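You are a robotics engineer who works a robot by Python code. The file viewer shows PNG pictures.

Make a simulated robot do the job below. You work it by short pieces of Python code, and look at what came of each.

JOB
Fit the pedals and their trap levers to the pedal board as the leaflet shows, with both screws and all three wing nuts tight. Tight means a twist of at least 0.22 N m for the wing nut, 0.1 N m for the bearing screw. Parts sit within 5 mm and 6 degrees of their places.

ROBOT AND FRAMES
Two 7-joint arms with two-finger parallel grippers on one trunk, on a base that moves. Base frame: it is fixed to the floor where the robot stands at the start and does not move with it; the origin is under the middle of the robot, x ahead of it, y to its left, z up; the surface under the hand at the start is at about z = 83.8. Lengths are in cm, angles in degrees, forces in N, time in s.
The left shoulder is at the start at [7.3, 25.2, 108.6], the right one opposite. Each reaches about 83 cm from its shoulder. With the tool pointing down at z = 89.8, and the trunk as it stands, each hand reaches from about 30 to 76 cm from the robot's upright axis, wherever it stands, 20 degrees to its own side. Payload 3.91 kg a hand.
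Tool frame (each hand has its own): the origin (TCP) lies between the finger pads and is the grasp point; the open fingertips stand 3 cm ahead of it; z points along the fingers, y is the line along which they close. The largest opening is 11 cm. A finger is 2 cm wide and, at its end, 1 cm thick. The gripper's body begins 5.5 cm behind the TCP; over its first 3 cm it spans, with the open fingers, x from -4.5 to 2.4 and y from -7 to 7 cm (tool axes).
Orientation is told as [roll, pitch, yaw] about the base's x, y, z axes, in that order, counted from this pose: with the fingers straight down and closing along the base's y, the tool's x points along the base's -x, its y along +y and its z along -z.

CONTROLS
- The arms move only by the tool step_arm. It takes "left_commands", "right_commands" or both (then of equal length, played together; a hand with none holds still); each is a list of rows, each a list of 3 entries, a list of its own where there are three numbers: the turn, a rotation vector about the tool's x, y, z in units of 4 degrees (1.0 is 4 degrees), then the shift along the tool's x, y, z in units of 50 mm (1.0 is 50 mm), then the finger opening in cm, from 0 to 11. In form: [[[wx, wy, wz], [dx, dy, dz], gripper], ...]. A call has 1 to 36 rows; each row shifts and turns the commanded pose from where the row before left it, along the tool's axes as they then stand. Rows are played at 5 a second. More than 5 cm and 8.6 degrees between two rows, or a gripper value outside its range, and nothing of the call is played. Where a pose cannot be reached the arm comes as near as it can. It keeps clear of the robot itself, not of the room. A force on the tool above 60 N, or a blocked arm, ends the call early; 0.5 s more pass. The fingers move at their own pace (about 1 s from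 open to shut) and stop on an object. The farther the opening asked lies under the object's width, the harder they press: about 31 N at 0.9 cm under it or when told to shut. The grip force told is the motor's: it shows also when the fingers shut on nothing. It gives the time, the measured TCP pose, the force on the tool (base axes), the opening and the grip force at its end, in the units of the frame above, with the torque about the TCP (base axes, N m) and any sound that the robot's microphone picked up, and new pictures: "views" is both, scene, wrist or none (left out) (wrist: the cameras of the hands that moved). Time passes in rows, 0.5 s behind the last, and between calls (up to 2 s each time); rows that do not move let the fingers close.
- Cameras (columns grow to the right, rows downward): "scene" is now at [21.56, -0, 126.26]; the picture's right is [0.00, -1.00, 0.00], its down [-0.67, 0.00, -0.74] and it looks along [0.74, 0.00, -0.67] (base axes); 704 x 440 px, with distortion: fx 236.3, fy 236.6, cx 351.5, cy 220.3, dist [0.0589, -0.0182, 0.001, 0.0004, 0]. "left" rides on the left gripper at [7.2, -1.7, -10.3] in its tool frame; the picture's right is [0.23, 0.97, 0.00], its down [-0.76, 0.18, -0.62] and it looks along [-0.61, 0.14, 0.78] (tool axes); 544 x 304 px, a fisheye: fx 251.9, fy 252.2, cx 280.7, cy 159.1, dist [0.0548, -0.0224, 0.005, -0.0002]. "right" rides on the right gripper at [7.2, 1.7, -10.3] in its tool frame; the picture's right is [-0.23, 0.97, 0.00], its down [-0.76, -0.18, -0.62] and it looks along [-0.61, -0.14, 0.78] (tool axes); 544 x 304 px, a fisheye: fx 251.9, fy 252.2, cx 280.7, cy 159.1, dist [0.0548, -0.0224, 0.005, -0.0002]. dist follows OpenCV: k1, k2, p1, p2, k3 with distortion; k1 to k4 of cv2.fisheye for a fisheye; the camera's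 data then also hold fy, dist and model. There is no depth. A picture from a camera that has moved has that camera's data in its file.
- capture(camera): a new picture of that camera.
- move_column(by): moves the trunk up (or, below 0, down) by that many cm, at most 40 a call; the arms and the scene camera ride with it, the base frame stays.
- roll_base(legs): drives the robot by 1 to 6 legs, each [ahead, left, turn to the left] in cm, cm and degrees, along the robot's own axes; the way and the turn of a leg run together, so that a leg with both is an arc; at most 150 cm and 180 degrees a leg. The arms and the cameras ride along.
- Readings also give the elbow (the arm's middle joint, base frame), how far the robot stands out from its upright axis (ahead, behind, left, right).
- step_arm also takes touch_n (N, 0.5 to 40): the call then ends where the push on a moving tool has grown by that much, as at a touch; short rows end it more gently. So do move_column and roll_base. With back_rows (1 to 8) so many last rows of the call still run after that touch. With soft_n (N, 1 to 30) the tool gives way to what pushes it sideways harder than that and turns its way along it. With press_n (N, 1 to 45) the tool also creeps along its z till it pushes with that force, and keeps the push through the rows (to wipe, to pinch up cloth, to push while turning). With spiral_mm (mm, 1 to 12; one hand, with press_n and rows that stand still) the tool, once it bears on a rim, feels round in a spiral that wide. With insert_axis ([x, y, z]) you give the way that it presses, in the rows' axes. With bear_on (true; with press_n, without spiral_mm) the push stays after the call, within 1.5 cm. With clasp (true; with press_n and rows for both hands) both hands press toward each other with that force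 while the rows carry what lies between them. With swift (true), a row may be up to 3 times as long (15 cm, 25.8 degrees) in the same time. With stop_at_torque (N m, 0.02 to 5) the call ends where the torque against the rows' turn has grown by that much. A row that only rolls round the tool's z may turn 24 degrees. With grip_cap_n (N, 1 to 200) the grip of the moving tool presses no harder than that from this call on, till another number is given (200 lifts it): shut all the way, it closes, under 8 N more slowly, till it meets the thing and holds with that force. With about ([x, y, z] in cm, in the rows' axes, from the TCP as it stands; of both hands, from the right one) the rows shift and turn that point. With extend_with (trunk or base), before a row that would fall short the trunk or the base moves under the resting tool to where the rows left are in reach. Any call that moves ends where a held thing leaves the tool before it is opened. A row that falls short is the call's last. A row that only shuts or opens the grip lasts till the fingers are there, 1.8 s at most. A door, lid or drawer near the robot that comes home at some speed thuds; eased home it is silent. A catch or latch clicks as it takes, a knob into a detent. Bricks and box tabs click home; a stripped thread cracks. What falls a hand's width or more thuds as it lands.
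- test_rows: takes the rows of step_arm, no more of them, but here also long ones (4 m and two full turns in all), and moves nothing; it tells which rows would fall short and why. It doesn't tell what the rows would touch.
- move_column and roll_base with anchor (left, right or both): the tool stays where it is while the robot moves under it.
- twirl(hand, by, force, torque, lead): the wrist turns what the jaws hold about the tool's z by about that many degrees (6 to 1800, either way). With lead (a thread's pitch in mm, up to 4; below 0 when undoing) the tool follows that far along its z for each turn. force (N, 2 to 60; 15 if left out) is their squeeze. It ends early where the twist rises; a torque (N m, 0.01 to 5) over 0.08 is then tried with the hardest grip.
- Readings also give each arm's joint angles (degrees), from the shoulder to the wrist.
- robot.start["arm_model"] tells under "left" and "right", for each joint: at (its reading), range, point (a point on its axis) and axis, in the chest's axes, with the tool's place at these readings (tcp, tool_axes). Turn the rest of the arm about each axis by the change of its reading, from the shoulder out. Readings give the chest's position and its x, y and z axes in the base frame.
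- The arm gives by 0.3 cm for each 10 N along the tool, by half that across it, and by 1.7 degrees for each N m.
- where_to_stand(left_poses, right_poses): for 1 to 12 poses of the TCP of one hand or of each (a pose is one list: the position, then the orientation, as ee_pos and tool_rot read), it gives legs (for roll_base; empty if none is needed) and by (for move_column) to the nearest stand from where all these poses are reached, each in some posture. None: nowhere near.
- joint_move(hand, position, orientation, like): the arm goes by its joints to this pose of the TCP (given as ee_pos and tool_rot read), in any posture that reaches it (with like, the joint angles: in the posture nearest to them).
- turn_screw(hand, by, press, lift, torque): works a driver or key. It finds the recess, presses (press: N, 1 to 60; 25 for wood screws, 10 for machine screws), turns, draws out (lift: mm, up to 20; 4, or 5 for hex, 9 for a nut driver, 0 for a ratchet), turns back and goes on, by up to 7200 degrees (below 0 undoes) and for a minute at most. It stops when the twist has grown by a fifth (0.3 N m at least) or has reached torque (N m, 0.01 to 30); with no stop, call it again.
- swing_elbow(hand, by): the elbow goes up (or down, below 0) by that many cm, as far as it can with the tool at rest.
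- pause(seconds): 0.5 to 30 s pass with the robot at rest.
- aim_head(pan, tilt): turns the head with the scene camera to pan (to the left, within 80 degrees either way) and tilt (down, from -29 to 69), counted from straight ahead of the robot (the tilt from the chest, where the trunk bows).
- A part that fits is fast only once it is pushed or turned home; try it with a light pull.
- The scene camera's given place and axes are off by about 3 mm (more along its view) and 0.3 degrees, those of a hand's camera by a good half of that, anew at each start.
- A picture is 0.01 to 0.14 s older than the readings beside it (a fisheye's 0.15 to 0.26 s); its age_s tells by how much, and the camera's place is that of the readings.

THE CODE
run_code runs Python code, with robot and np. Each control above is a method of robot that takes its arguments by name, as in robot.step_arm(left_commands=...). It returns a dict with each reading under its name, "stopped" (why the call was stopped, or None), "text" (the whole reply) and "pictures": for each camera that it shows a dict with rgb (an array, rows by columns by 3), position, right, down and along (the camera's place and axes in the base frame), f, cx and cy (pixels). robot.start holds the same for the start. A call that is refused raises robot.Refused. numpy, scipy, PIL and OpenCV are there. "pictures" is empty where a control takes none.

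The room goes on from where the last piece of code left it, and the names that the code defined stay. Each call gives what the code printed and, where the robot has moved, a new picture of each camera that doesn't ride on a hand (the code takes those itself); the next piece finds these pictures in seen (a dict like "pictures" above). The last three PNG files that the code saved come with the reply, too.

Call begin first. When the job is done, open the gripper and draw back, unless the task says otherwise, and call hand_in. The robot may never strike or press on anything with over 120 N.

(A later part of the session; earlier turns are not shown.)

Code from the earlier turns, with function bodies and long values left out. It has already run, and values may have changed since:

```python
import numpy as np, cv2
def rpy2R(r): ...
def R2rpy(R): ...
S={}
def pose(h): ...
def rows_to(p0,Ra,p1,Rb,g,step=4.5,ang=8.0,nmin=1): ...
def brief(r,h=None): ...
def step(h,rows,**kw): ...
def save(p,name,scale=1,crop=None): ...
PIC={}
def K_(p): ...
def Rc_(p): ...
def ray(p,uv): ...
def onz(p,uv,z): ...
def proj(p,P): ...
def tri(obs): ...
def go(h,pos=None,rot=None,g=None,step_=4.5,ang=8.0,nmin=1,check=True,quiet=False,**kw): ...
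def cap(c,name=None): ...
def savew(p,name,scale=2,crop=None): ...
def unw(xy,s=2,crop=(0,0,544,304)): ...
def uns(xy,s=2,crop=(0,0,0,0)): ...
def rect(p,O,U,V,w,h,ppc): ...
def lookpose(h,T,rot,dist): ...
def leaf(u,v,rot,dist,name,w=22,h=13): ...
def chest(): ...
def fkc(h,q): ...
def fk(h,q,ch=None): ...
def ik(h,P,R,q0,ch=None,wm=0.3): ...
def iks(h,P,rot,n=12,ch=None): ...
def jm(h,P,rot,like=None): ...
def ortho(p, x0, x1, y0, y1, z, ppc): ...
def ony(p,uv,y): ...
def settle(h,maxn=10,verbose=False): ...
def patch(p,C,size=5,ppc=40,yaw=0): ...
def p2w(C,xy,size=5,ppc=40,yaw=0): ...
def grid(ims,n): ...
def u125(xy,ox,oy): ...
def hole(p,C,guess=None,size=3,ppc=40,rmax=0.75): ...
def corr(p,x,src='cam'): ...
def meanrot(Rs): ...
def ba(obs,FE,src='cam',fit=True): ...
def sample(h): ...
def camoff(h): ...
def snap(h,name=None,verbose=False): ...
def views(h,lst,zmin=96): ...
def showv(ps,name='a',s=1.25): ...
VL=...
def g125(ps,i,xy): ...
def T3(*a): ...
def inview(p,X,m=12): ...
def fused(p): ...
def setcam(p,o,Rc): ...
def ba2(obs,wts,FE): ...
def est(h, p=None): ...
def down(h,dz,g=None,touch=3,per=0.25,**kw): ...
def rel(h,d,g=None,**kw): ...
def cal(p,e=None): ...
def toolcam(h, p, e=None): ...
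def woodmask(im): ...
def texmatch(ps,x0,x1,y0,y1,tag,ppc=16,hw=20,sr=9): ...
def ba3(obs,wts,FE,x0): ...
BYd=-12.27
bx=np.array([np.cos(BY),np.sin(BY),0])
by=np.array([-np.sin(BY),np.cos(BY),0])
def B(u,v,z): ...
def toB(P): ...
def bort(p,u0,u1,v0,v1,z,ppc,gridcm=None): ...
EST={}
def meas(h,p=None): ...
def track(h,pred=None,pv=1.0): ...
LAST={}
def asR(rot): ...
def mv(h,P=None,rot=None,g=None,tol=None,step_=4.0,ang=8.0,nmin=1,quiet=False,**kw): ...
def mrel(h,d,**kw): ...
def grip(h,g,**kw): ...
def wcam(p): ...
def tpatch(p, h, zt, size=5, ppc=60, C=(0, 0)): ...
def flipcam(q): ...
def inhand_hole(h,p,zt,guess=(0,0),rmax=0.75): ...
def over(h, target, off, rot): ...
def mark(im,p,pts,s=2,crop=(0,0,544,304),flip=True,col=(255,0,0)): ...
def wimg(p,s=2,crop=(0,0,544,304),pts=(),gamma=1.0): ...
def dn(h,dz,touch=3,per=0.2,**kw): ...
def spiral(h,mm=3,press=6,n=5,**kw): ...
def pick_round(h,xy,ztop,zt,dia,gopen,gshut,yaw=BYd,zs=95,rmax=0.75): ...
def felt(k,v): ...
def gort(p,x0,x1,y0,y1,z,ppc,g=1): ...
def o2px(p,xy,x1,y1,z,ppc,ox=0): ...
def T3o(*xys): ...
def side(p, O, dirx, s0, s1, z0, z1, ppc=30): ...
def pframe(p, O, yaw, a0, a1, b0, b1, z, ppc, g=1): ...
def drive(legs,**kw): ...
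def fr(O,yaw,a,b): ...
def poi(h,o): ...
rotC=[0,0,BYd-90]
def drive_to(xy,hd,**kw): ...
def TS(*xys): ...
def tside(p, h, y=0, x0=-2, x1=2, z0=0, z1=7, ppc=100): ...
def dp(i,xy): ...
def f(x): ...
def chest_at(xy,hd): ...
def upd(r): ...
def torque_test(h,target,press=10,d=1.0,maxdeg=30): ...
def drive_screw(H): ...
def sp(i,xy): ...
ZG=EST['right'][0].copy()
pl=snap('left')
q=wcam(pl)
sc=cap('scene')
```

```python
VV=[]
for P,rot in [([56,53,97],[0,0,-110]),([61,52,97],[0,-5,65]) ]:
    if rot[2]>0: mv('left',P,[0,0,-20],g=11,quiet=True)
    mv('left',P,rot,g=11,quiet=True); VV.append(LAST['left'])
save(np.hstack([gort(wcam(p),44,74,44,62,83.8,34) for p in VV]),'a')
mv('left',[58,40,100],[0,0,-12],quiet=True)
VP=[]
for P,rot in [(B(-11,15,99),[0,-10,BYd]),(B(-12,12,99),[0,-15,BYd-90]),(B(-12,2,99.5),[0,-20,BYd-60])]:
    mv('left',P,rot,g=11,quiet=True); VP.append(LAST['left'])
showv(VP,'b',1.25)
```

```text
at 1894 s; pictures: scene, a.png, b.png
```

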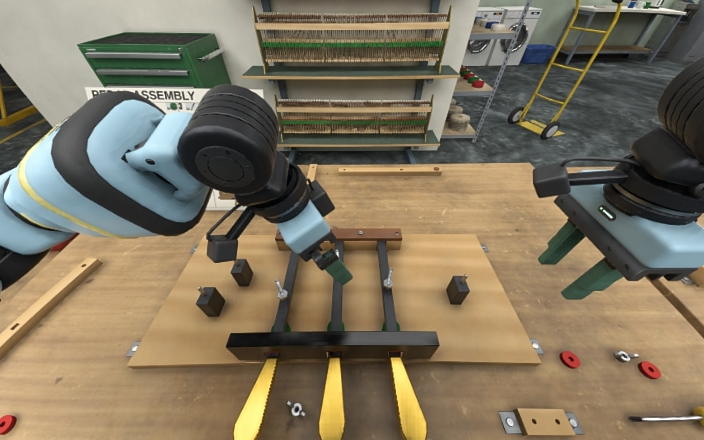

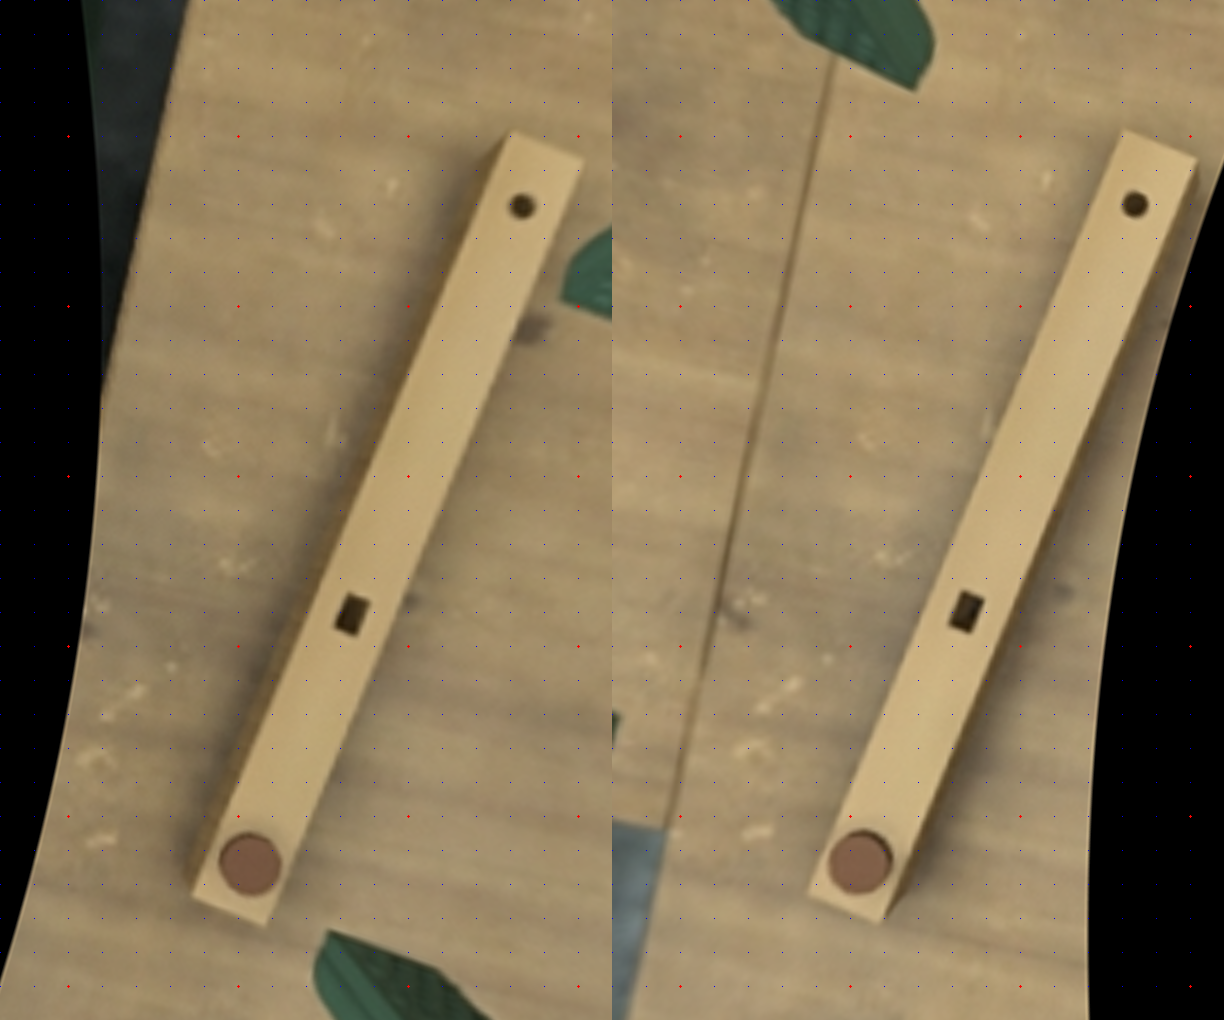

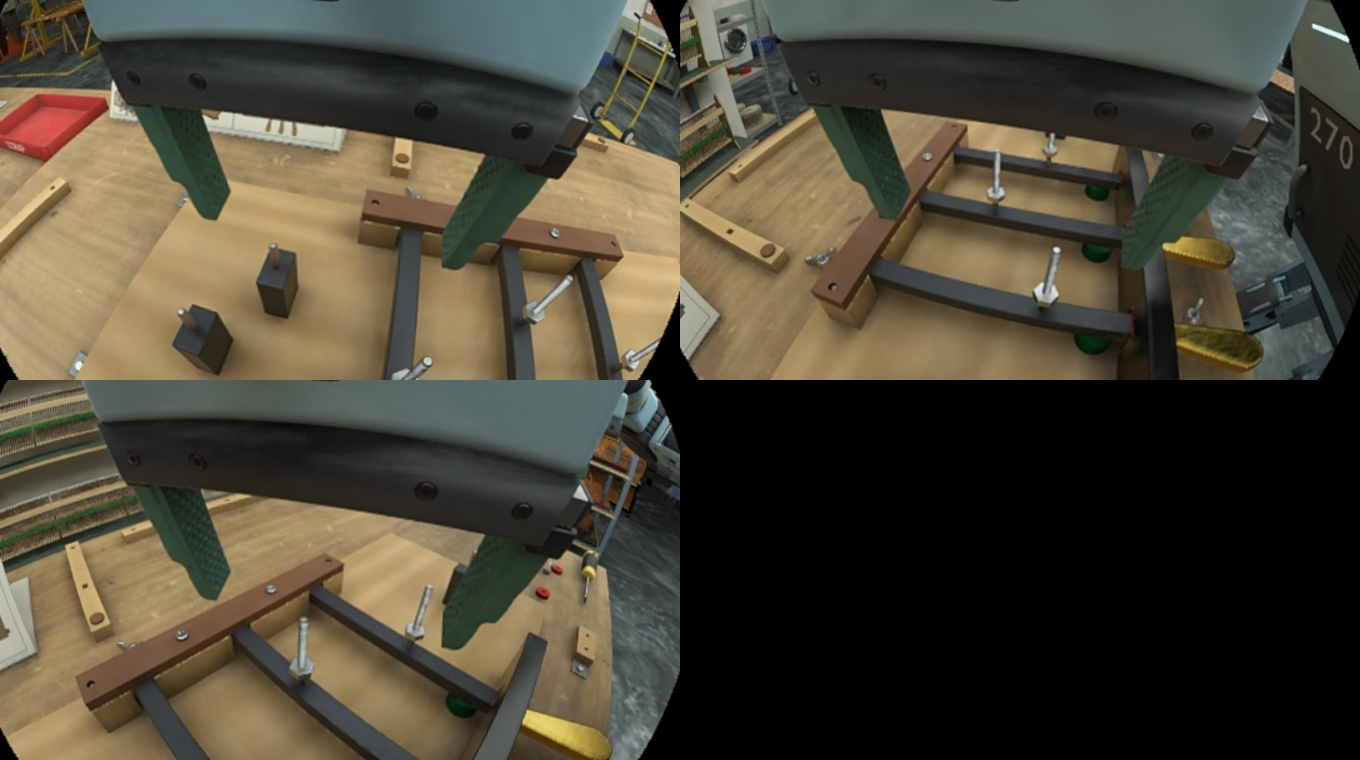

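```python
VPW=[wcam(p) for p in VP]
pts={'sL':(B(-15,9.5,93.3),[0,1]),'sM':(B(-9,0,93.3),[0,1,2]),'sR':(B(-13,-9.5,93.3),[2]),'t1':(B(-15,22.5,91.45),[0]),'t2':(B(-9,19,91.45),[0])}
ims=[]
for k,(X_,ii) in pts.items():
    qs=[VPW[i] for i in ii]
    if k in('t1','t2'): qs+= [cal(VL[0]),wcam(PIC['lt2'])]
    for q in qs:
        im=pframe(q,X_,BYd,-1.2,1.2,-1.2,1.2,X_[2],100,0.5); cv2.putText(im,k,(2,14),0,.5,(0,0,255),1); ims.append(im)
save(grid(ims,6),'a')
def levholes(q,gh,gs,z):
    uv,d,H=hole(q,[gh[0],gh[1],z]); uv,d2,Sl=hole(q,[gs[0],gs[1],z],rmax=0.98); return H,Sl,d,d2
for p in VV: print(levholes(wcam(p),(67.95,46.65),(55.95,51.6),83.8))
```

```text
(array([67.923, 46.639, 83.8  ]), array([55.911, 51.658, 83.8  ]), np.float64(0.7429391055174384), np.float64(1.0197792708976947))
(array([67.974, 46.612, 83.8  ]), array([55.993, 51.573, 83.8  ]), np.float64(0.7593573038498195), np.float64(1.035292908974786))
at 1894 s; pictures: a.png
```

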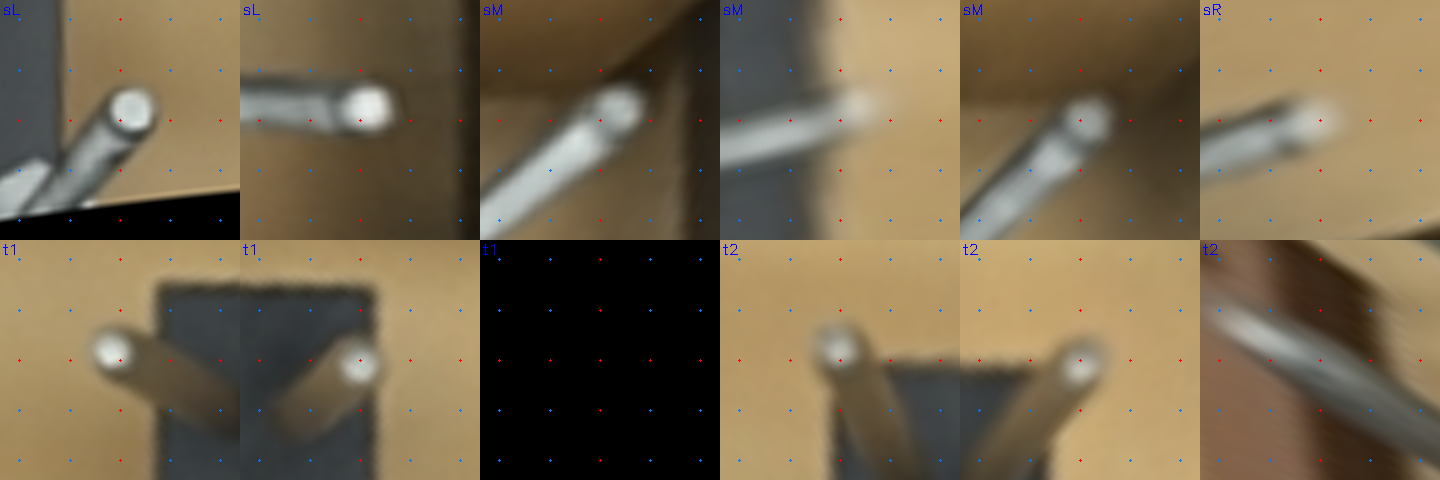

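```python
ST={'L':B(-14.93,9.42,93.4),'M':B(-8.97,-0.05,93.4),'R':B(-13.0,-9.42,93.4)}
PT={'L':B(-15.0,22.52,91.5),'M':B(-8.98,19.0,91.5),'R':B(-13.0,-22.5,91.5)}
H=np.array([67.95,46.625]); Sl=np.array([55.95,51.615]); e=(H-Sl)/np.linalg.norm(H-Sl); yaw=np.degrees(np.arctan2(e[1],e[0])); print(yaw,np.linalg.norm(H-Sl))
G=Sl+5.6*e
mv('left',B(-12,25,101),[0,0,-50],quiet=True)
mv('left',[*G,96],[0,0,yaw],g=4.6,quiet=True)
mv('left',[*G,85.3],[0,0,yaw],tol=0.07,step_=2)
uv,d,W=hole(wcam(LAST['left']),[*Sl,83.8],rmax=0.98); print(W,d)
assert np.linalg.norm(W[:2]-Sl)<0.3
grip('left',0); ZG=EST['left'][0].copy(); print(ZG)
mrel('left',[0,0,3],step_=1)
save(tpatch(LAST['left'],'left',ZG[2]-83.8,10,70,C=(2.5,0)),'b')
```

```text
-22.579169521077535 12.996157124319481
left at [61.174 49.487 85.305] [ -0.22   0.24 -22.6 ] F [0.06, -0.19, -0.07] w 4.57 gf 0.2
[55.851 51.601 83.8  ] 1.0165631425897121
grip 2.3 30.9 [-0.27, 0.44, -0.08] None
[61.194 49.531 85.373]
left at [61.171 49.583 88.406] [  0.13  -0.07 -22.63] F [0.34, -0.25, -0.7] w 2.3 gf 30.7
at 1916 s; pictures: scene, b.png
```

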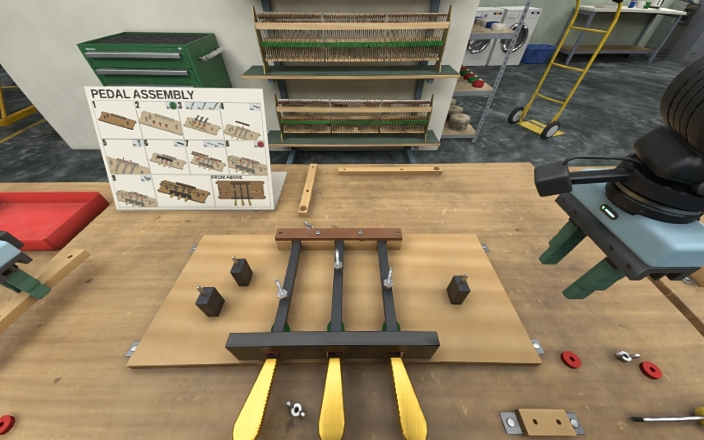

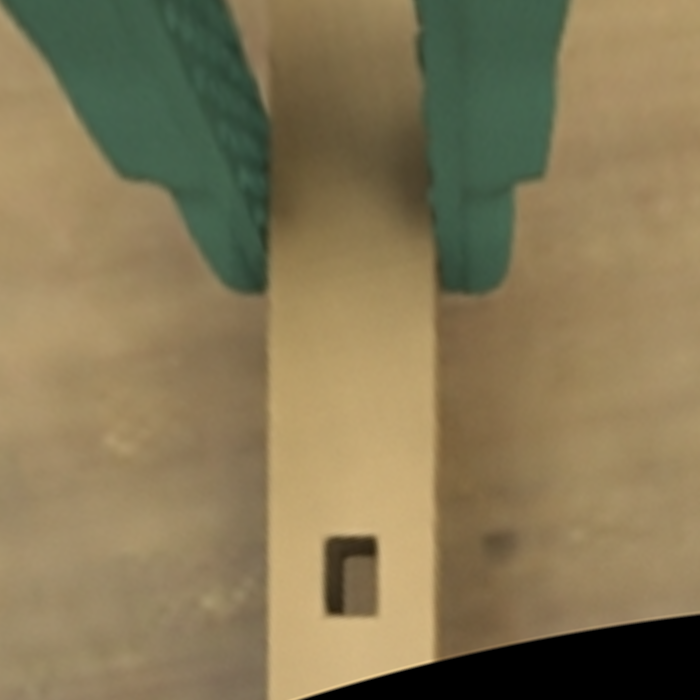

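```python
def lever_pose(k,holeo,zbot):
    d=PT[k]-ST[k]; a=np.degrees(np.arctan2(d[1],d[0]))
    yaw=a-180 if holeo[0]<0 else a
    rot=[0,0,yaw]; return over('',[ST[k][0],ST[k][1],zbot],holeo,rot),rot
ho=np.array([-7.27,0,ZG[2]-82])
mrel('left',[0,0,11],step_=3,quiet=True)
P,rot=lever_pose('L',ho,96); mv('left',P,rot,step_=3,quiet=True)
P,rot=lever_pose('L',ho,94.1); mv('left',P,rot,tol=0.07,step_=1); print(rot,S['left_joint angles'])
mv('right',B(-17,-12,101),[0,-10,20],g=9,quiet=True)
mv('right',B(-16,1,99.5),[0,-30,55],g=9)
pr=LAST['right']; track('left',EST['left'][:2],0.04**2); q=wcam(pr)
zt=EST['left'][0][2]-ZG[2]+83.8; print('hole by hand',toB(poi('left',ho)))
save(wimg(pr,2.5),'a')
save(np.hstack([pframe(q,ST['L'],BYd,-2,2,-2.5,2.5,z,100,0.5) for z in(zt,93.4)]),'b')
```

```text
left at [50.033 12.108 97.493] [  -0.26   -0.25 -101.66] F [-0.26, 0.15, -0.69] w 2.3 gf 30.7
[0, 0, np.float64(-101.96384226001014)] [120.4, 48.2, -77.7, 123.9, 97.7, -100.1, -12.6]
right at [45.756 -3.084 99.626] [ -0.04 -30.29  55.18] F [-0.08, -0.36, 0.09] w 9.01 gf 0.0
hole by hand [-14.966   9.464  94.124]
at 1945 s; pictures: scene, a.png, b.png
```

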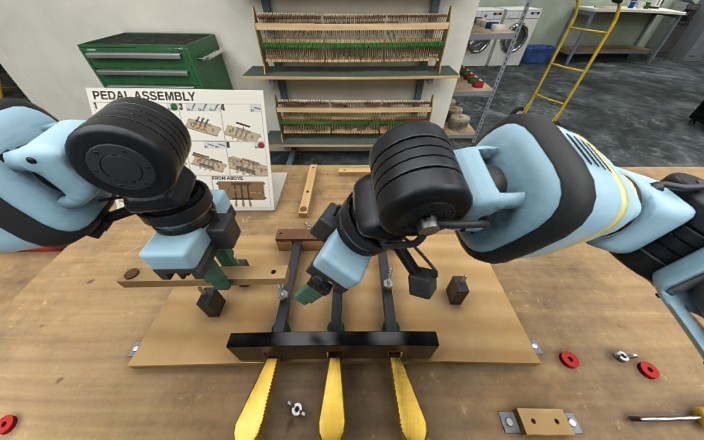

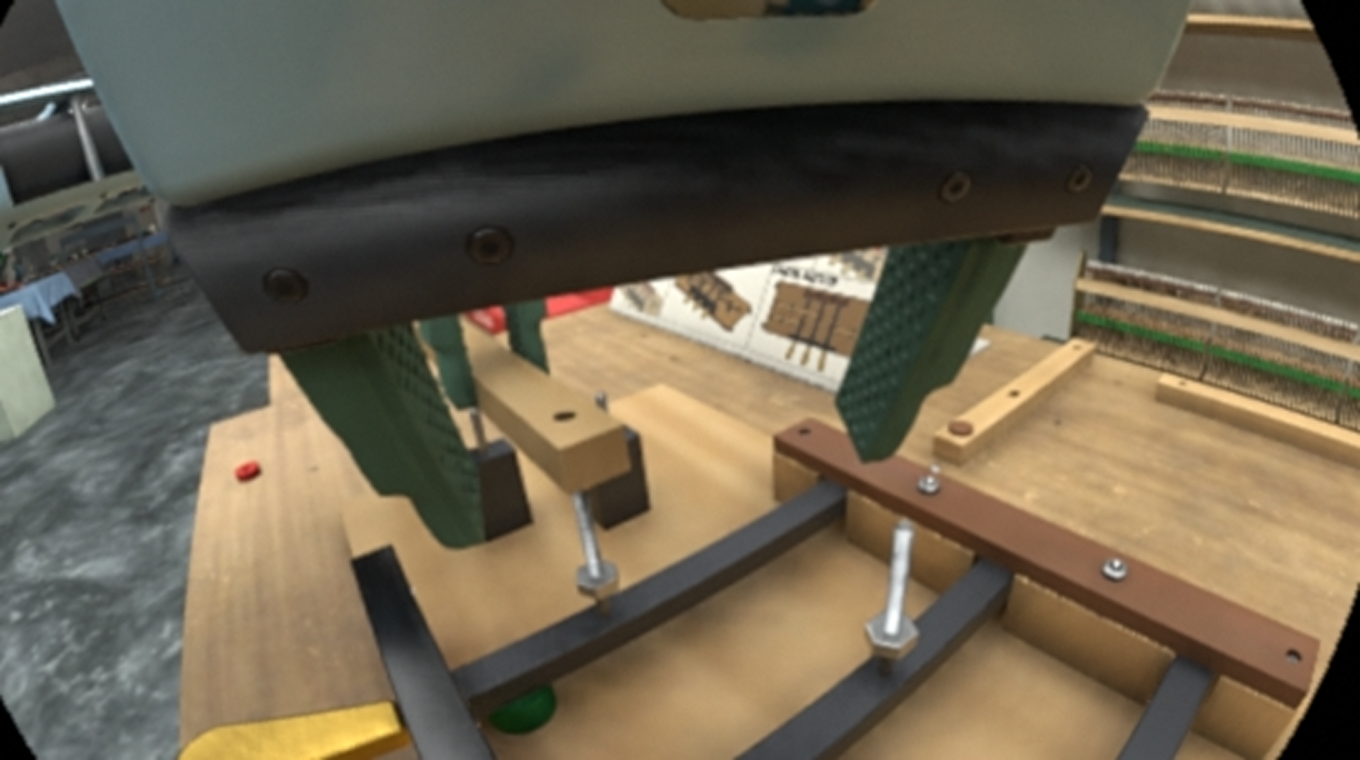

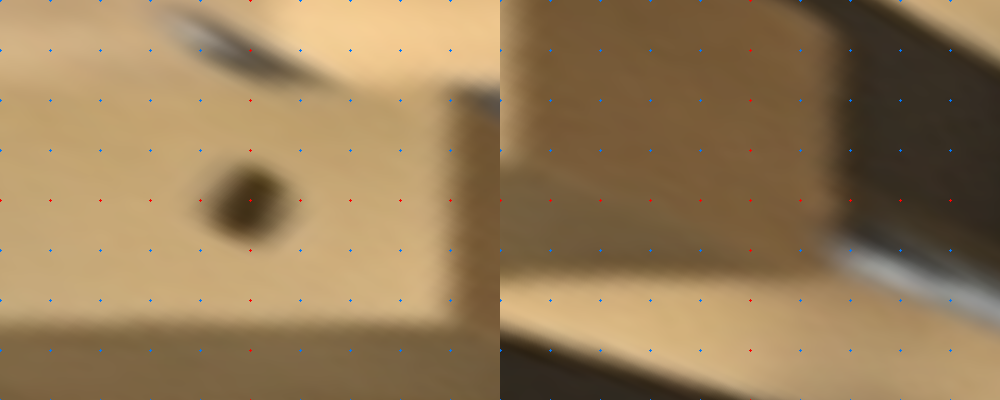

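```python
r=dn('left',2.0,touch=2.2,per=0.1); print('bottom',toB(poi('left',ho)),'slot',toB(poi('left',ho+[13,0,0])))
pr=snap('right'); save(np.hstack([wimg(pr,4,(240,30,400,180)),wimg(LAST['left'],4,(190,0,380,150))]),'a')
```

```text
left at [50.015 12.117 95.507] [  -0.21   -0.19 -102.13] F [-0.21, 0.04, -0.76] M [-0.02, -0.02, 0.02] w 2.3 free
bottom [-15.001   9.448  92.159] slot [-15.032  22.448  92.115]
at 1951 s; pictures: scene, a.png
```

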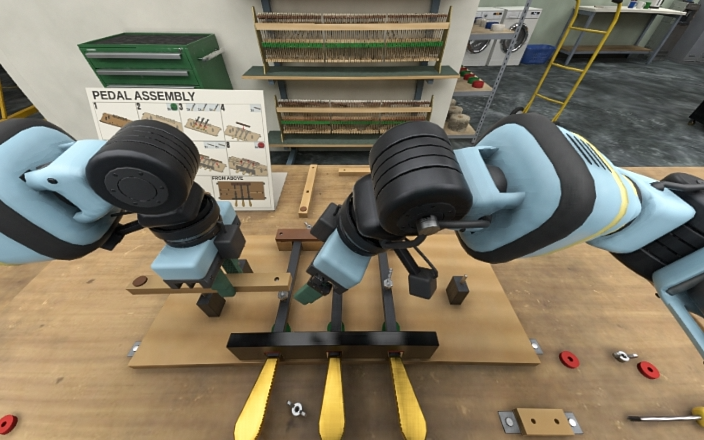

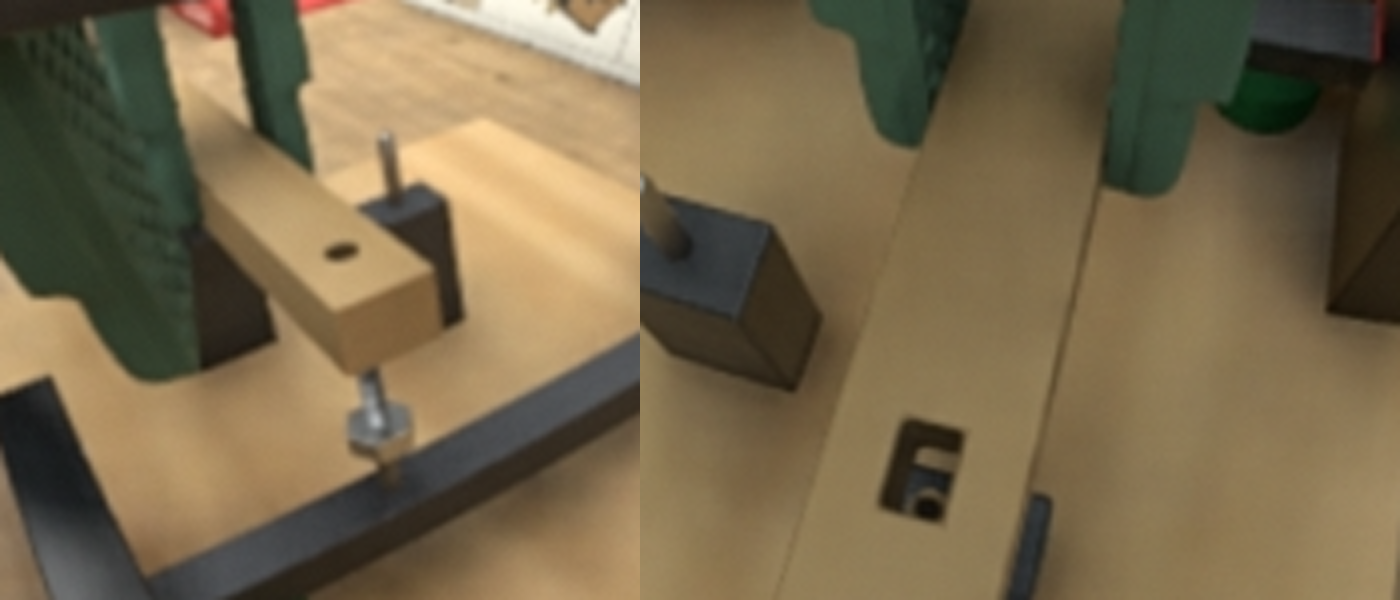

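```python
mrel('left',0.03*bx,quiet=True)
r=dn('left',3.6,touch=3.5,per=0.1); print('bottom',toB(poi('left',ho)),'slot',toB(poi('left',ho+[13,0,0])))
pr=snap('right'); save(np.hstack([wimg(pr,4,(240,10,400,160)),wimg(LAST['left'],4,(190,0,380,150))]),'a')
```

```text
left at [50.099 12.097 92.496] [  -0.19   -0.14 -102.19] F [-0.05, -0.01, 0.43] M [0.02, 0.03, -0.02] w 2.3 TOUCH
bottom [-14.921   9.45   89.142] slot [-14.939  22.45   89.109]
at 1963 s; pictures: scene, a.png
```

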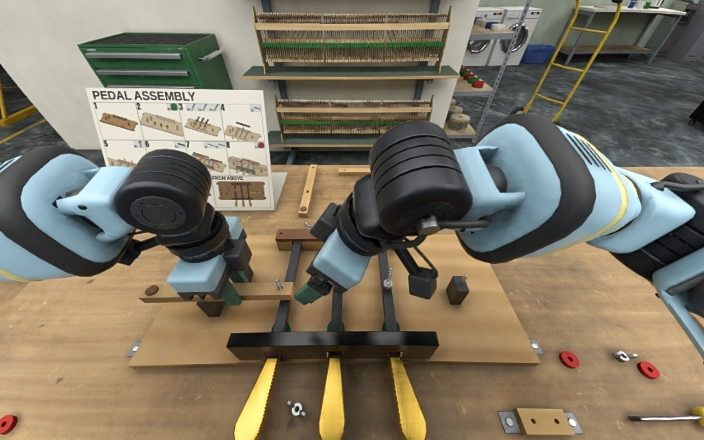

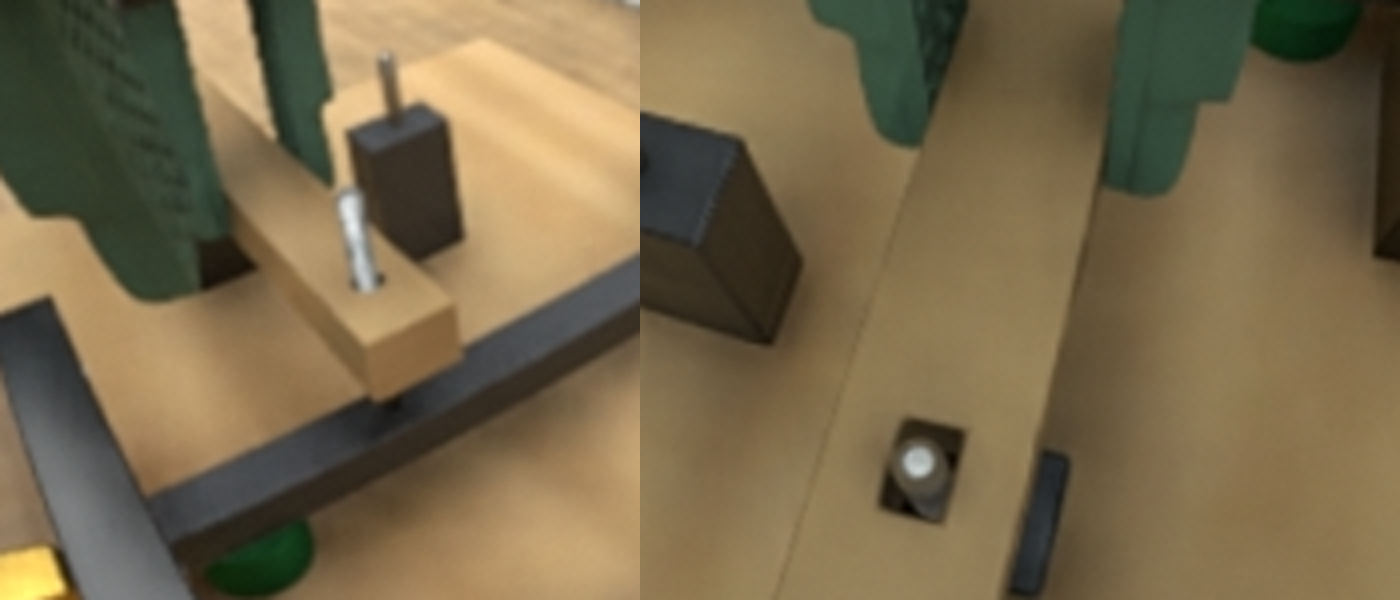

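```python
r=dn('left',0.5,touch=6,per=0.06); print('bottom',toB(poi('left',ho)))
pr=snap('right'); q=wcam(pr)
save(np.hstack([side(q,B(-15,7.45,0),bx,-3,3,85,95,60),side(q,B(-9,18.0,0),bx,-3,3,83,93,60),side(q,B(-9,-0.05,0),bx,-3,3,85,95,60)]),'a')
```

```text
left at [50.045 12.159 92.285] [  -0.25   -0.13 -102.19] F [0.01, -0.16, 0.17] M [0.02, -0.05, -0.03] w 2.3 TOUCH
bottom [-14.99    9.5    88.928]
at 1966 s; pictures: scene, a.png
```

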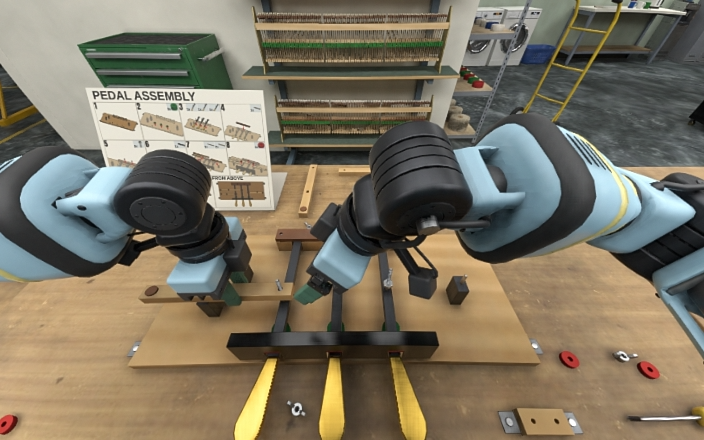

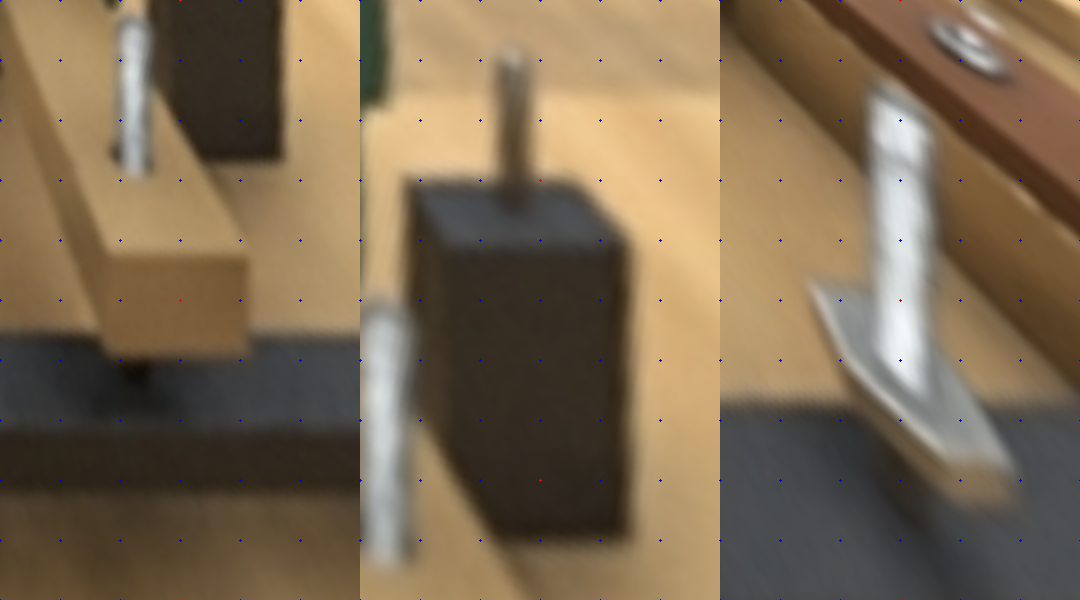

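```python
grip('left',4.0); mrel('left',[0,0,8],step_=2,quiet=True)
pr=snap('right'); save(wimg(pr,4,(200,0,440,160)),'b')
mv('right',B(-12,-22,102),[0,0,BYd],quiet=True)
mv('left',B(-10,30,102),[0,0,-40],quiet=True)
mv('left',B(14,12,99),[0,-25,BYd],g=11,quiet=True); pa=LAST['left']; print(S['left_joint angles'])
save(bort(wcam(pa),2,44,-2,16,83.8,24,1),'a')
```

```text
grip 4.02 0.2 [-0.27, 0.51, -0.08] None
[120.2, 20.7, -78.4, 66.3, 67.9, -83.1, 45.3]
at 1985 s; pictures: scene, b.png, a.png
```

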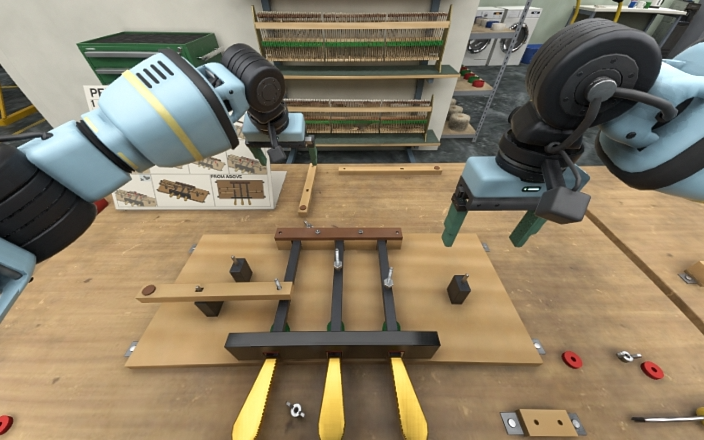

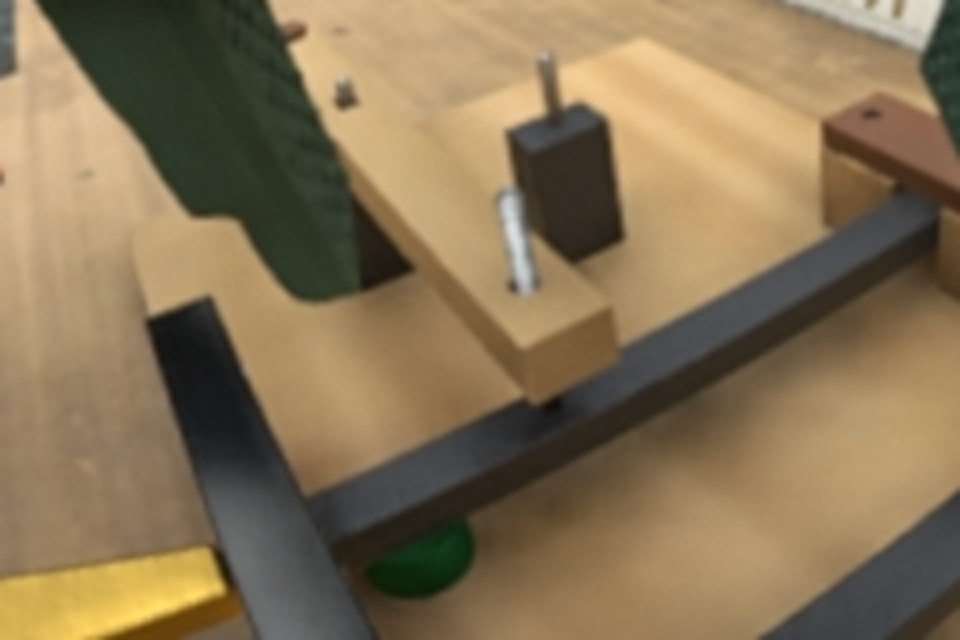

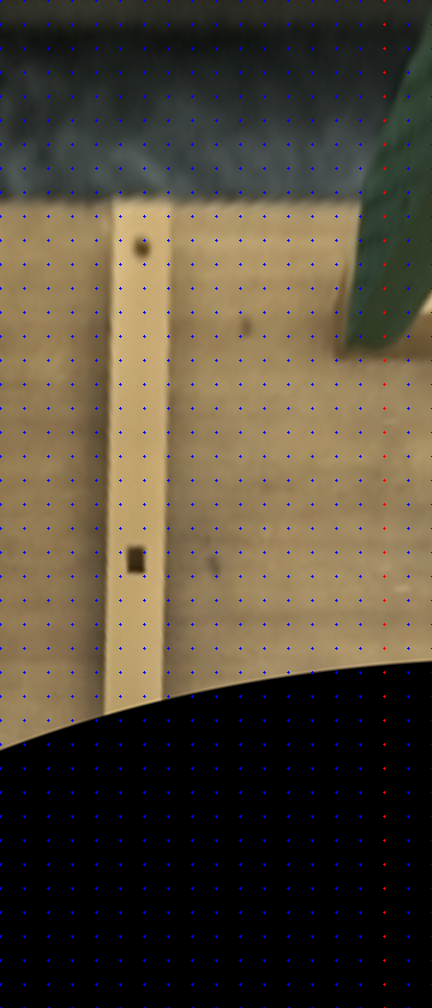

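```python
mv('left',B(-10,32,102),[0,0,-50],quiet=True)
mv('right',B(-8,-26,102),[0,0,-100],quiet=True)
drive_to(B(-52,8,0),BYd)
mv('left',B(-30,48,99),[0,-10,BYd-90],g=11,quiet=True)
try: mv('left',B(-37,44,95),[0,-40,BYd-90],g=11,quiet=True)
except RuntimeError as e: print(e)
p=LAST['left']; save(wimg(p,2.5),'a')
print(S['robot x, y, heading'],toB(np.array([*S['robot x, y, heading'][:2],0])))
save(side(wcam(p),B(0,8,0),bx,-65,-25,65,105,24),'b')
```

```text
None [12.27, 11.95, -12.6] [17.22, 10.71, 111.43] [64.48, 35.53, 102.05] [54.47, -21.49, 102.15] [-0.2, 0.2, 0.4]
Traceback (most recent call last):
  File "code133", line 5, in <module>
    mv('left',B(-30,48,99),[0,-10,BYd-90],g=11,quiet=True)
    ~~^^^^^^^^^^^^^^^^^^^^^^^^^^^^^^^^^^^^^^^^^^^^^^^^^^^^
  File "code36", line 25, in mv
    if 'would fall short' in t['text']: raise RuntimeError('NOT MOVED: '+t['text'])
                                        ^^^^^^^^^^^^^^^^^^^^^^^^^^^^^^^^^^^^^^^^^^^
RuntimeError: NOT MOVED: left hand would fall short: row 7 (row 7: joint 4 at its end (1 is at the shoulder); short by 3.0 cm and 6.0 degrees; the last pose is in reach with the trunk moved by -5.0 cm; with extend_with the robot looks for a place from which the rows are in reach)
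at 1997 s; pictures: scene
```

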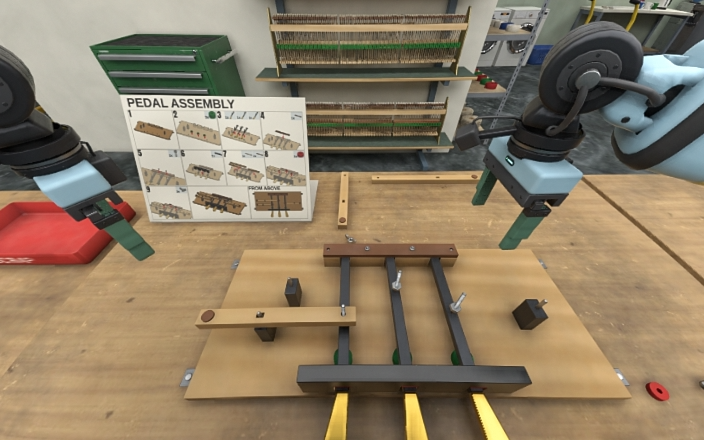

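```python
mv('left',B(-22,50,99),[0,-20,BYd-90],g=11,quiet=True)
try: mv('left',B(-30,48,96),[0,-42,BYd-105],g=11,quiet=True)
except RuntimeError as e: print(e)
p=LAST['left']; save(wimg(p,2.5),'a')
print(S['robot x, y, heading'],toB(np.array([*S['robot x, y, heading'][:2],0])))
save(side(wcam(p),B(0,8,0),bx,-65,-25,65,105,24),'b')
```

```text
[12.29, 11.99, -12.6] [-51.842   8.588   0.   ]
at 2003 s; pictures: scene, a.png, b.png
```

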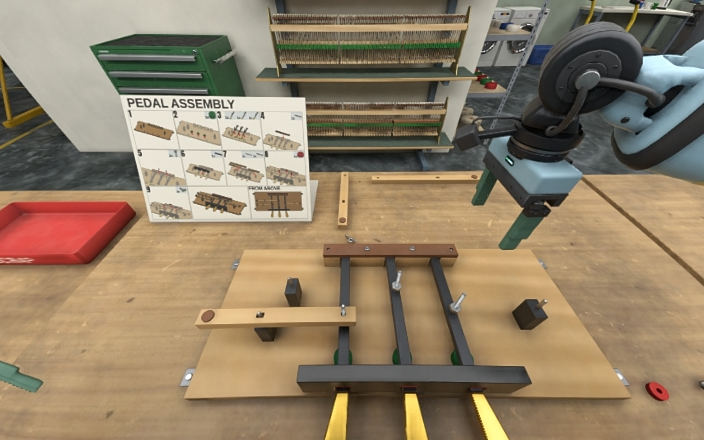

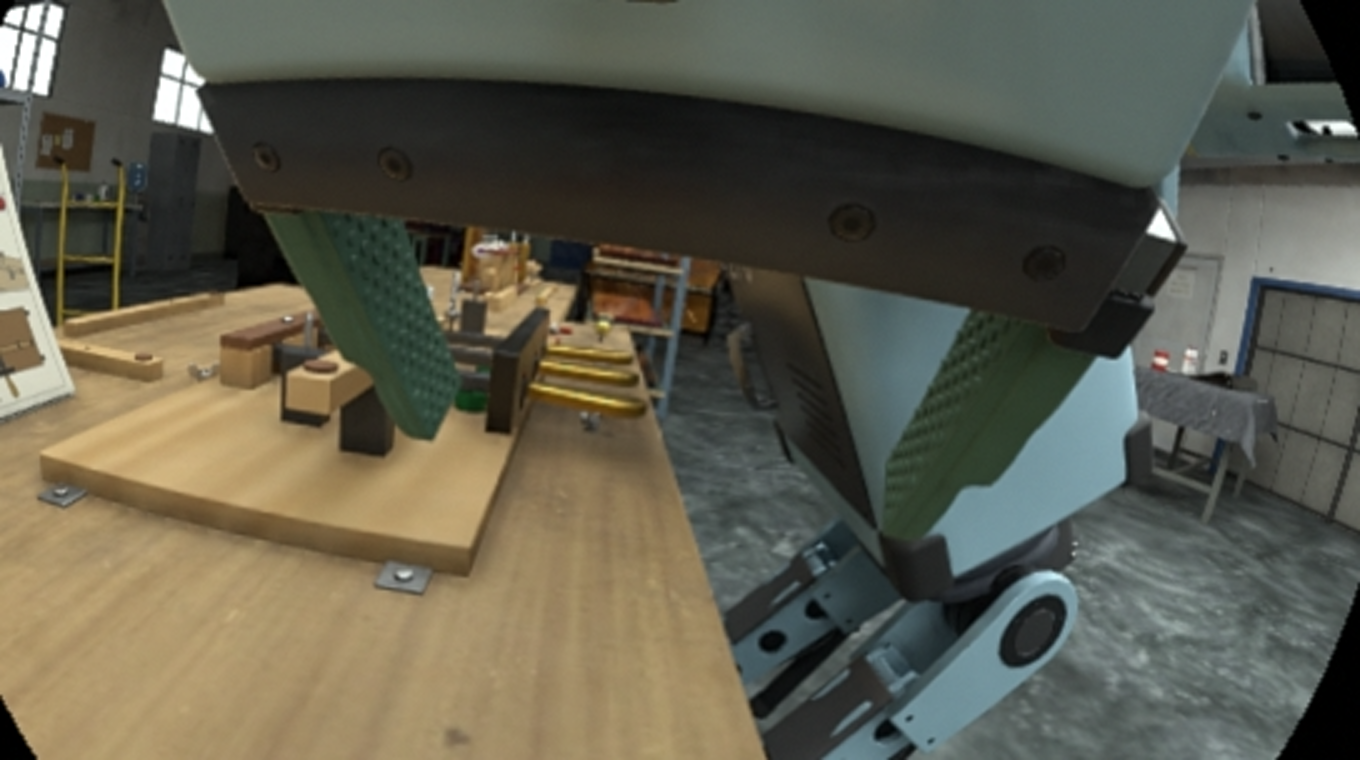

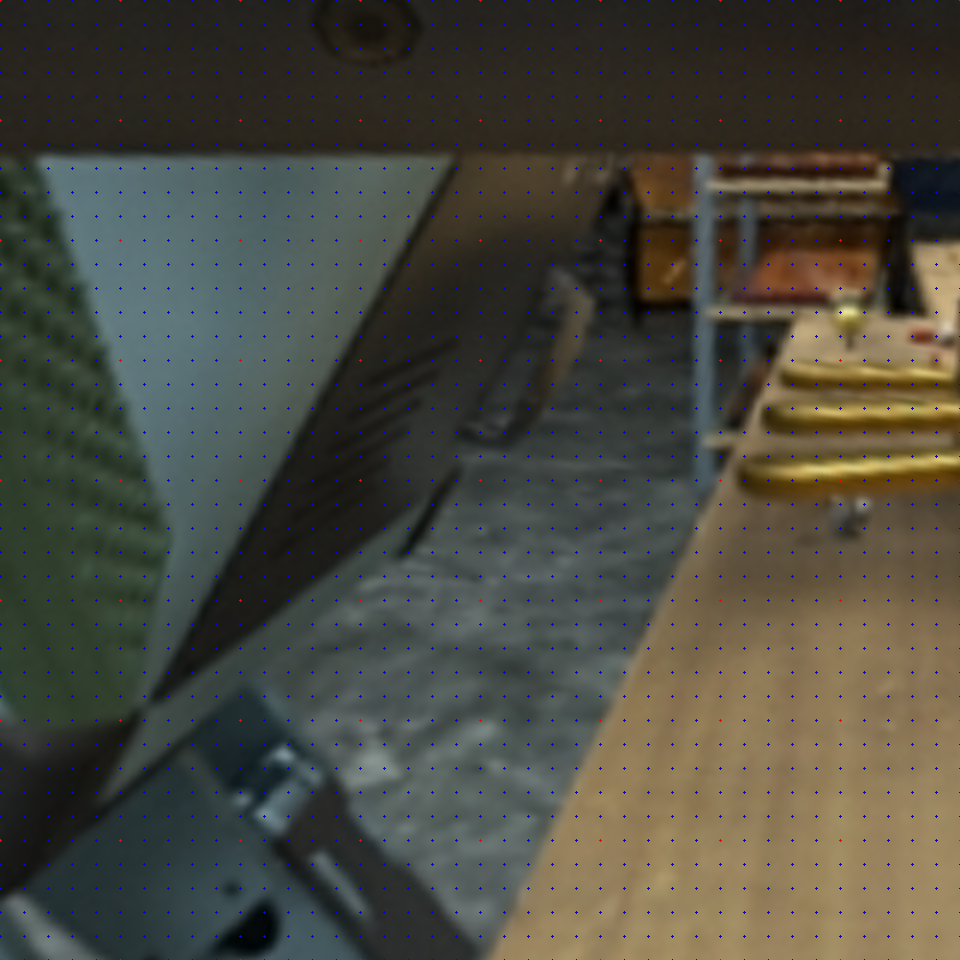

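```python
mv('left',B(-20,50,101),[0,-15,BYd-80],quiet=True)
drive_to(B(-46.3,8,0),BYd)
mv('right',B(12,-16,99),[0,-20,BYd],g=9,quiet=True)
mv('right',B(24,-16,97),[0,-32,BYd],g=11,quiet=True); pa=LAST['right']; print(S['right_joint angles'])
q=wcam(pa)
save(np.vstack([bort(q,28,42,-36,4,z,33,1) for z in(83.8,82)]),'a')
```

```text
None [17.07, 10.21, -12.5] [22.22, 9.0, 111.55] [57.28, 44.2, 100.66] [59.72, -23.14, 101.93] [0.2, -1.0, 0.5]
[120.6, 35.0, -86.1, 76.6, -112.0, 70.6, -135.7]
at 2017 s; pictures: scene, a.png
```

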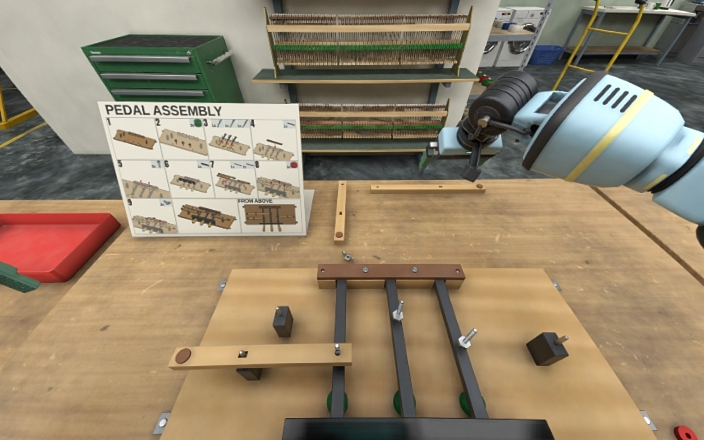

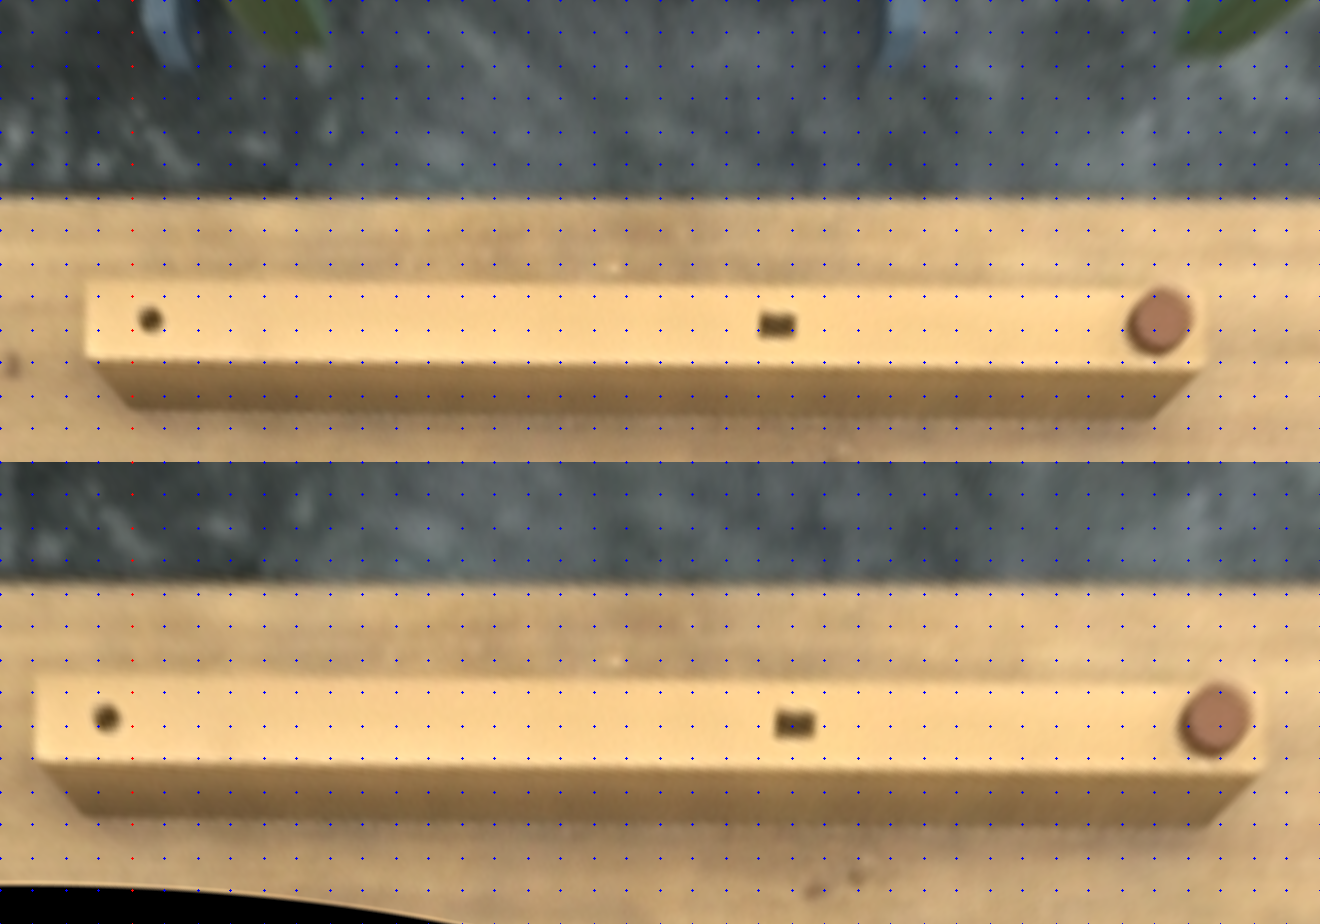

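```python
mv('right',B(14,-16,99),[0,0,-100],g=8,quiet=True)
mv('right',B(14,-16,99),[0,0,BYd-180],g=8,quiet=True)
rotH=[0,42,BYd-180]
mv('right',B(27,-15.5,95),rotH,g=8,quiet=True); print(S['right_joint angles'])
mv('right',B(34.0,-15.5,89.5),rotH,g=8,step_=2); print(S['right_joint angles'])
mv('right',B(34.0,-15.5,85.3),rotH,g=8,step_=0.6,touch_n=3); print(S['right_joint angles'],toB(EST['right'][0]))
save(wimg(LAST['right'],2),'a')
```

```text
[113.8, 33.6, -81.3, 76.3, -126.3, 63.6, 47.9]
right at [ 90.781 -29.902  89.562] [  0.37  42.16 167.8 ] F [0.07, -0.29, 0.1] w 8.04 gf 0.0
[110.5, 20.4, -80.6, 47.4, -123.0, 51.8, 34.3]
right at [ 91.068 -29.703  85.388] [ -0.35  42.09 167.4 ] F [0.5, 0.14, -0.18] w 8.04 gf 0.1
[107.1, 17.3, -80.7, 41.1, -123.2, 46.7, 32.6] [ 33.997 -15.411  85.388]
at 2038 s; pictures: scene, a.png
```

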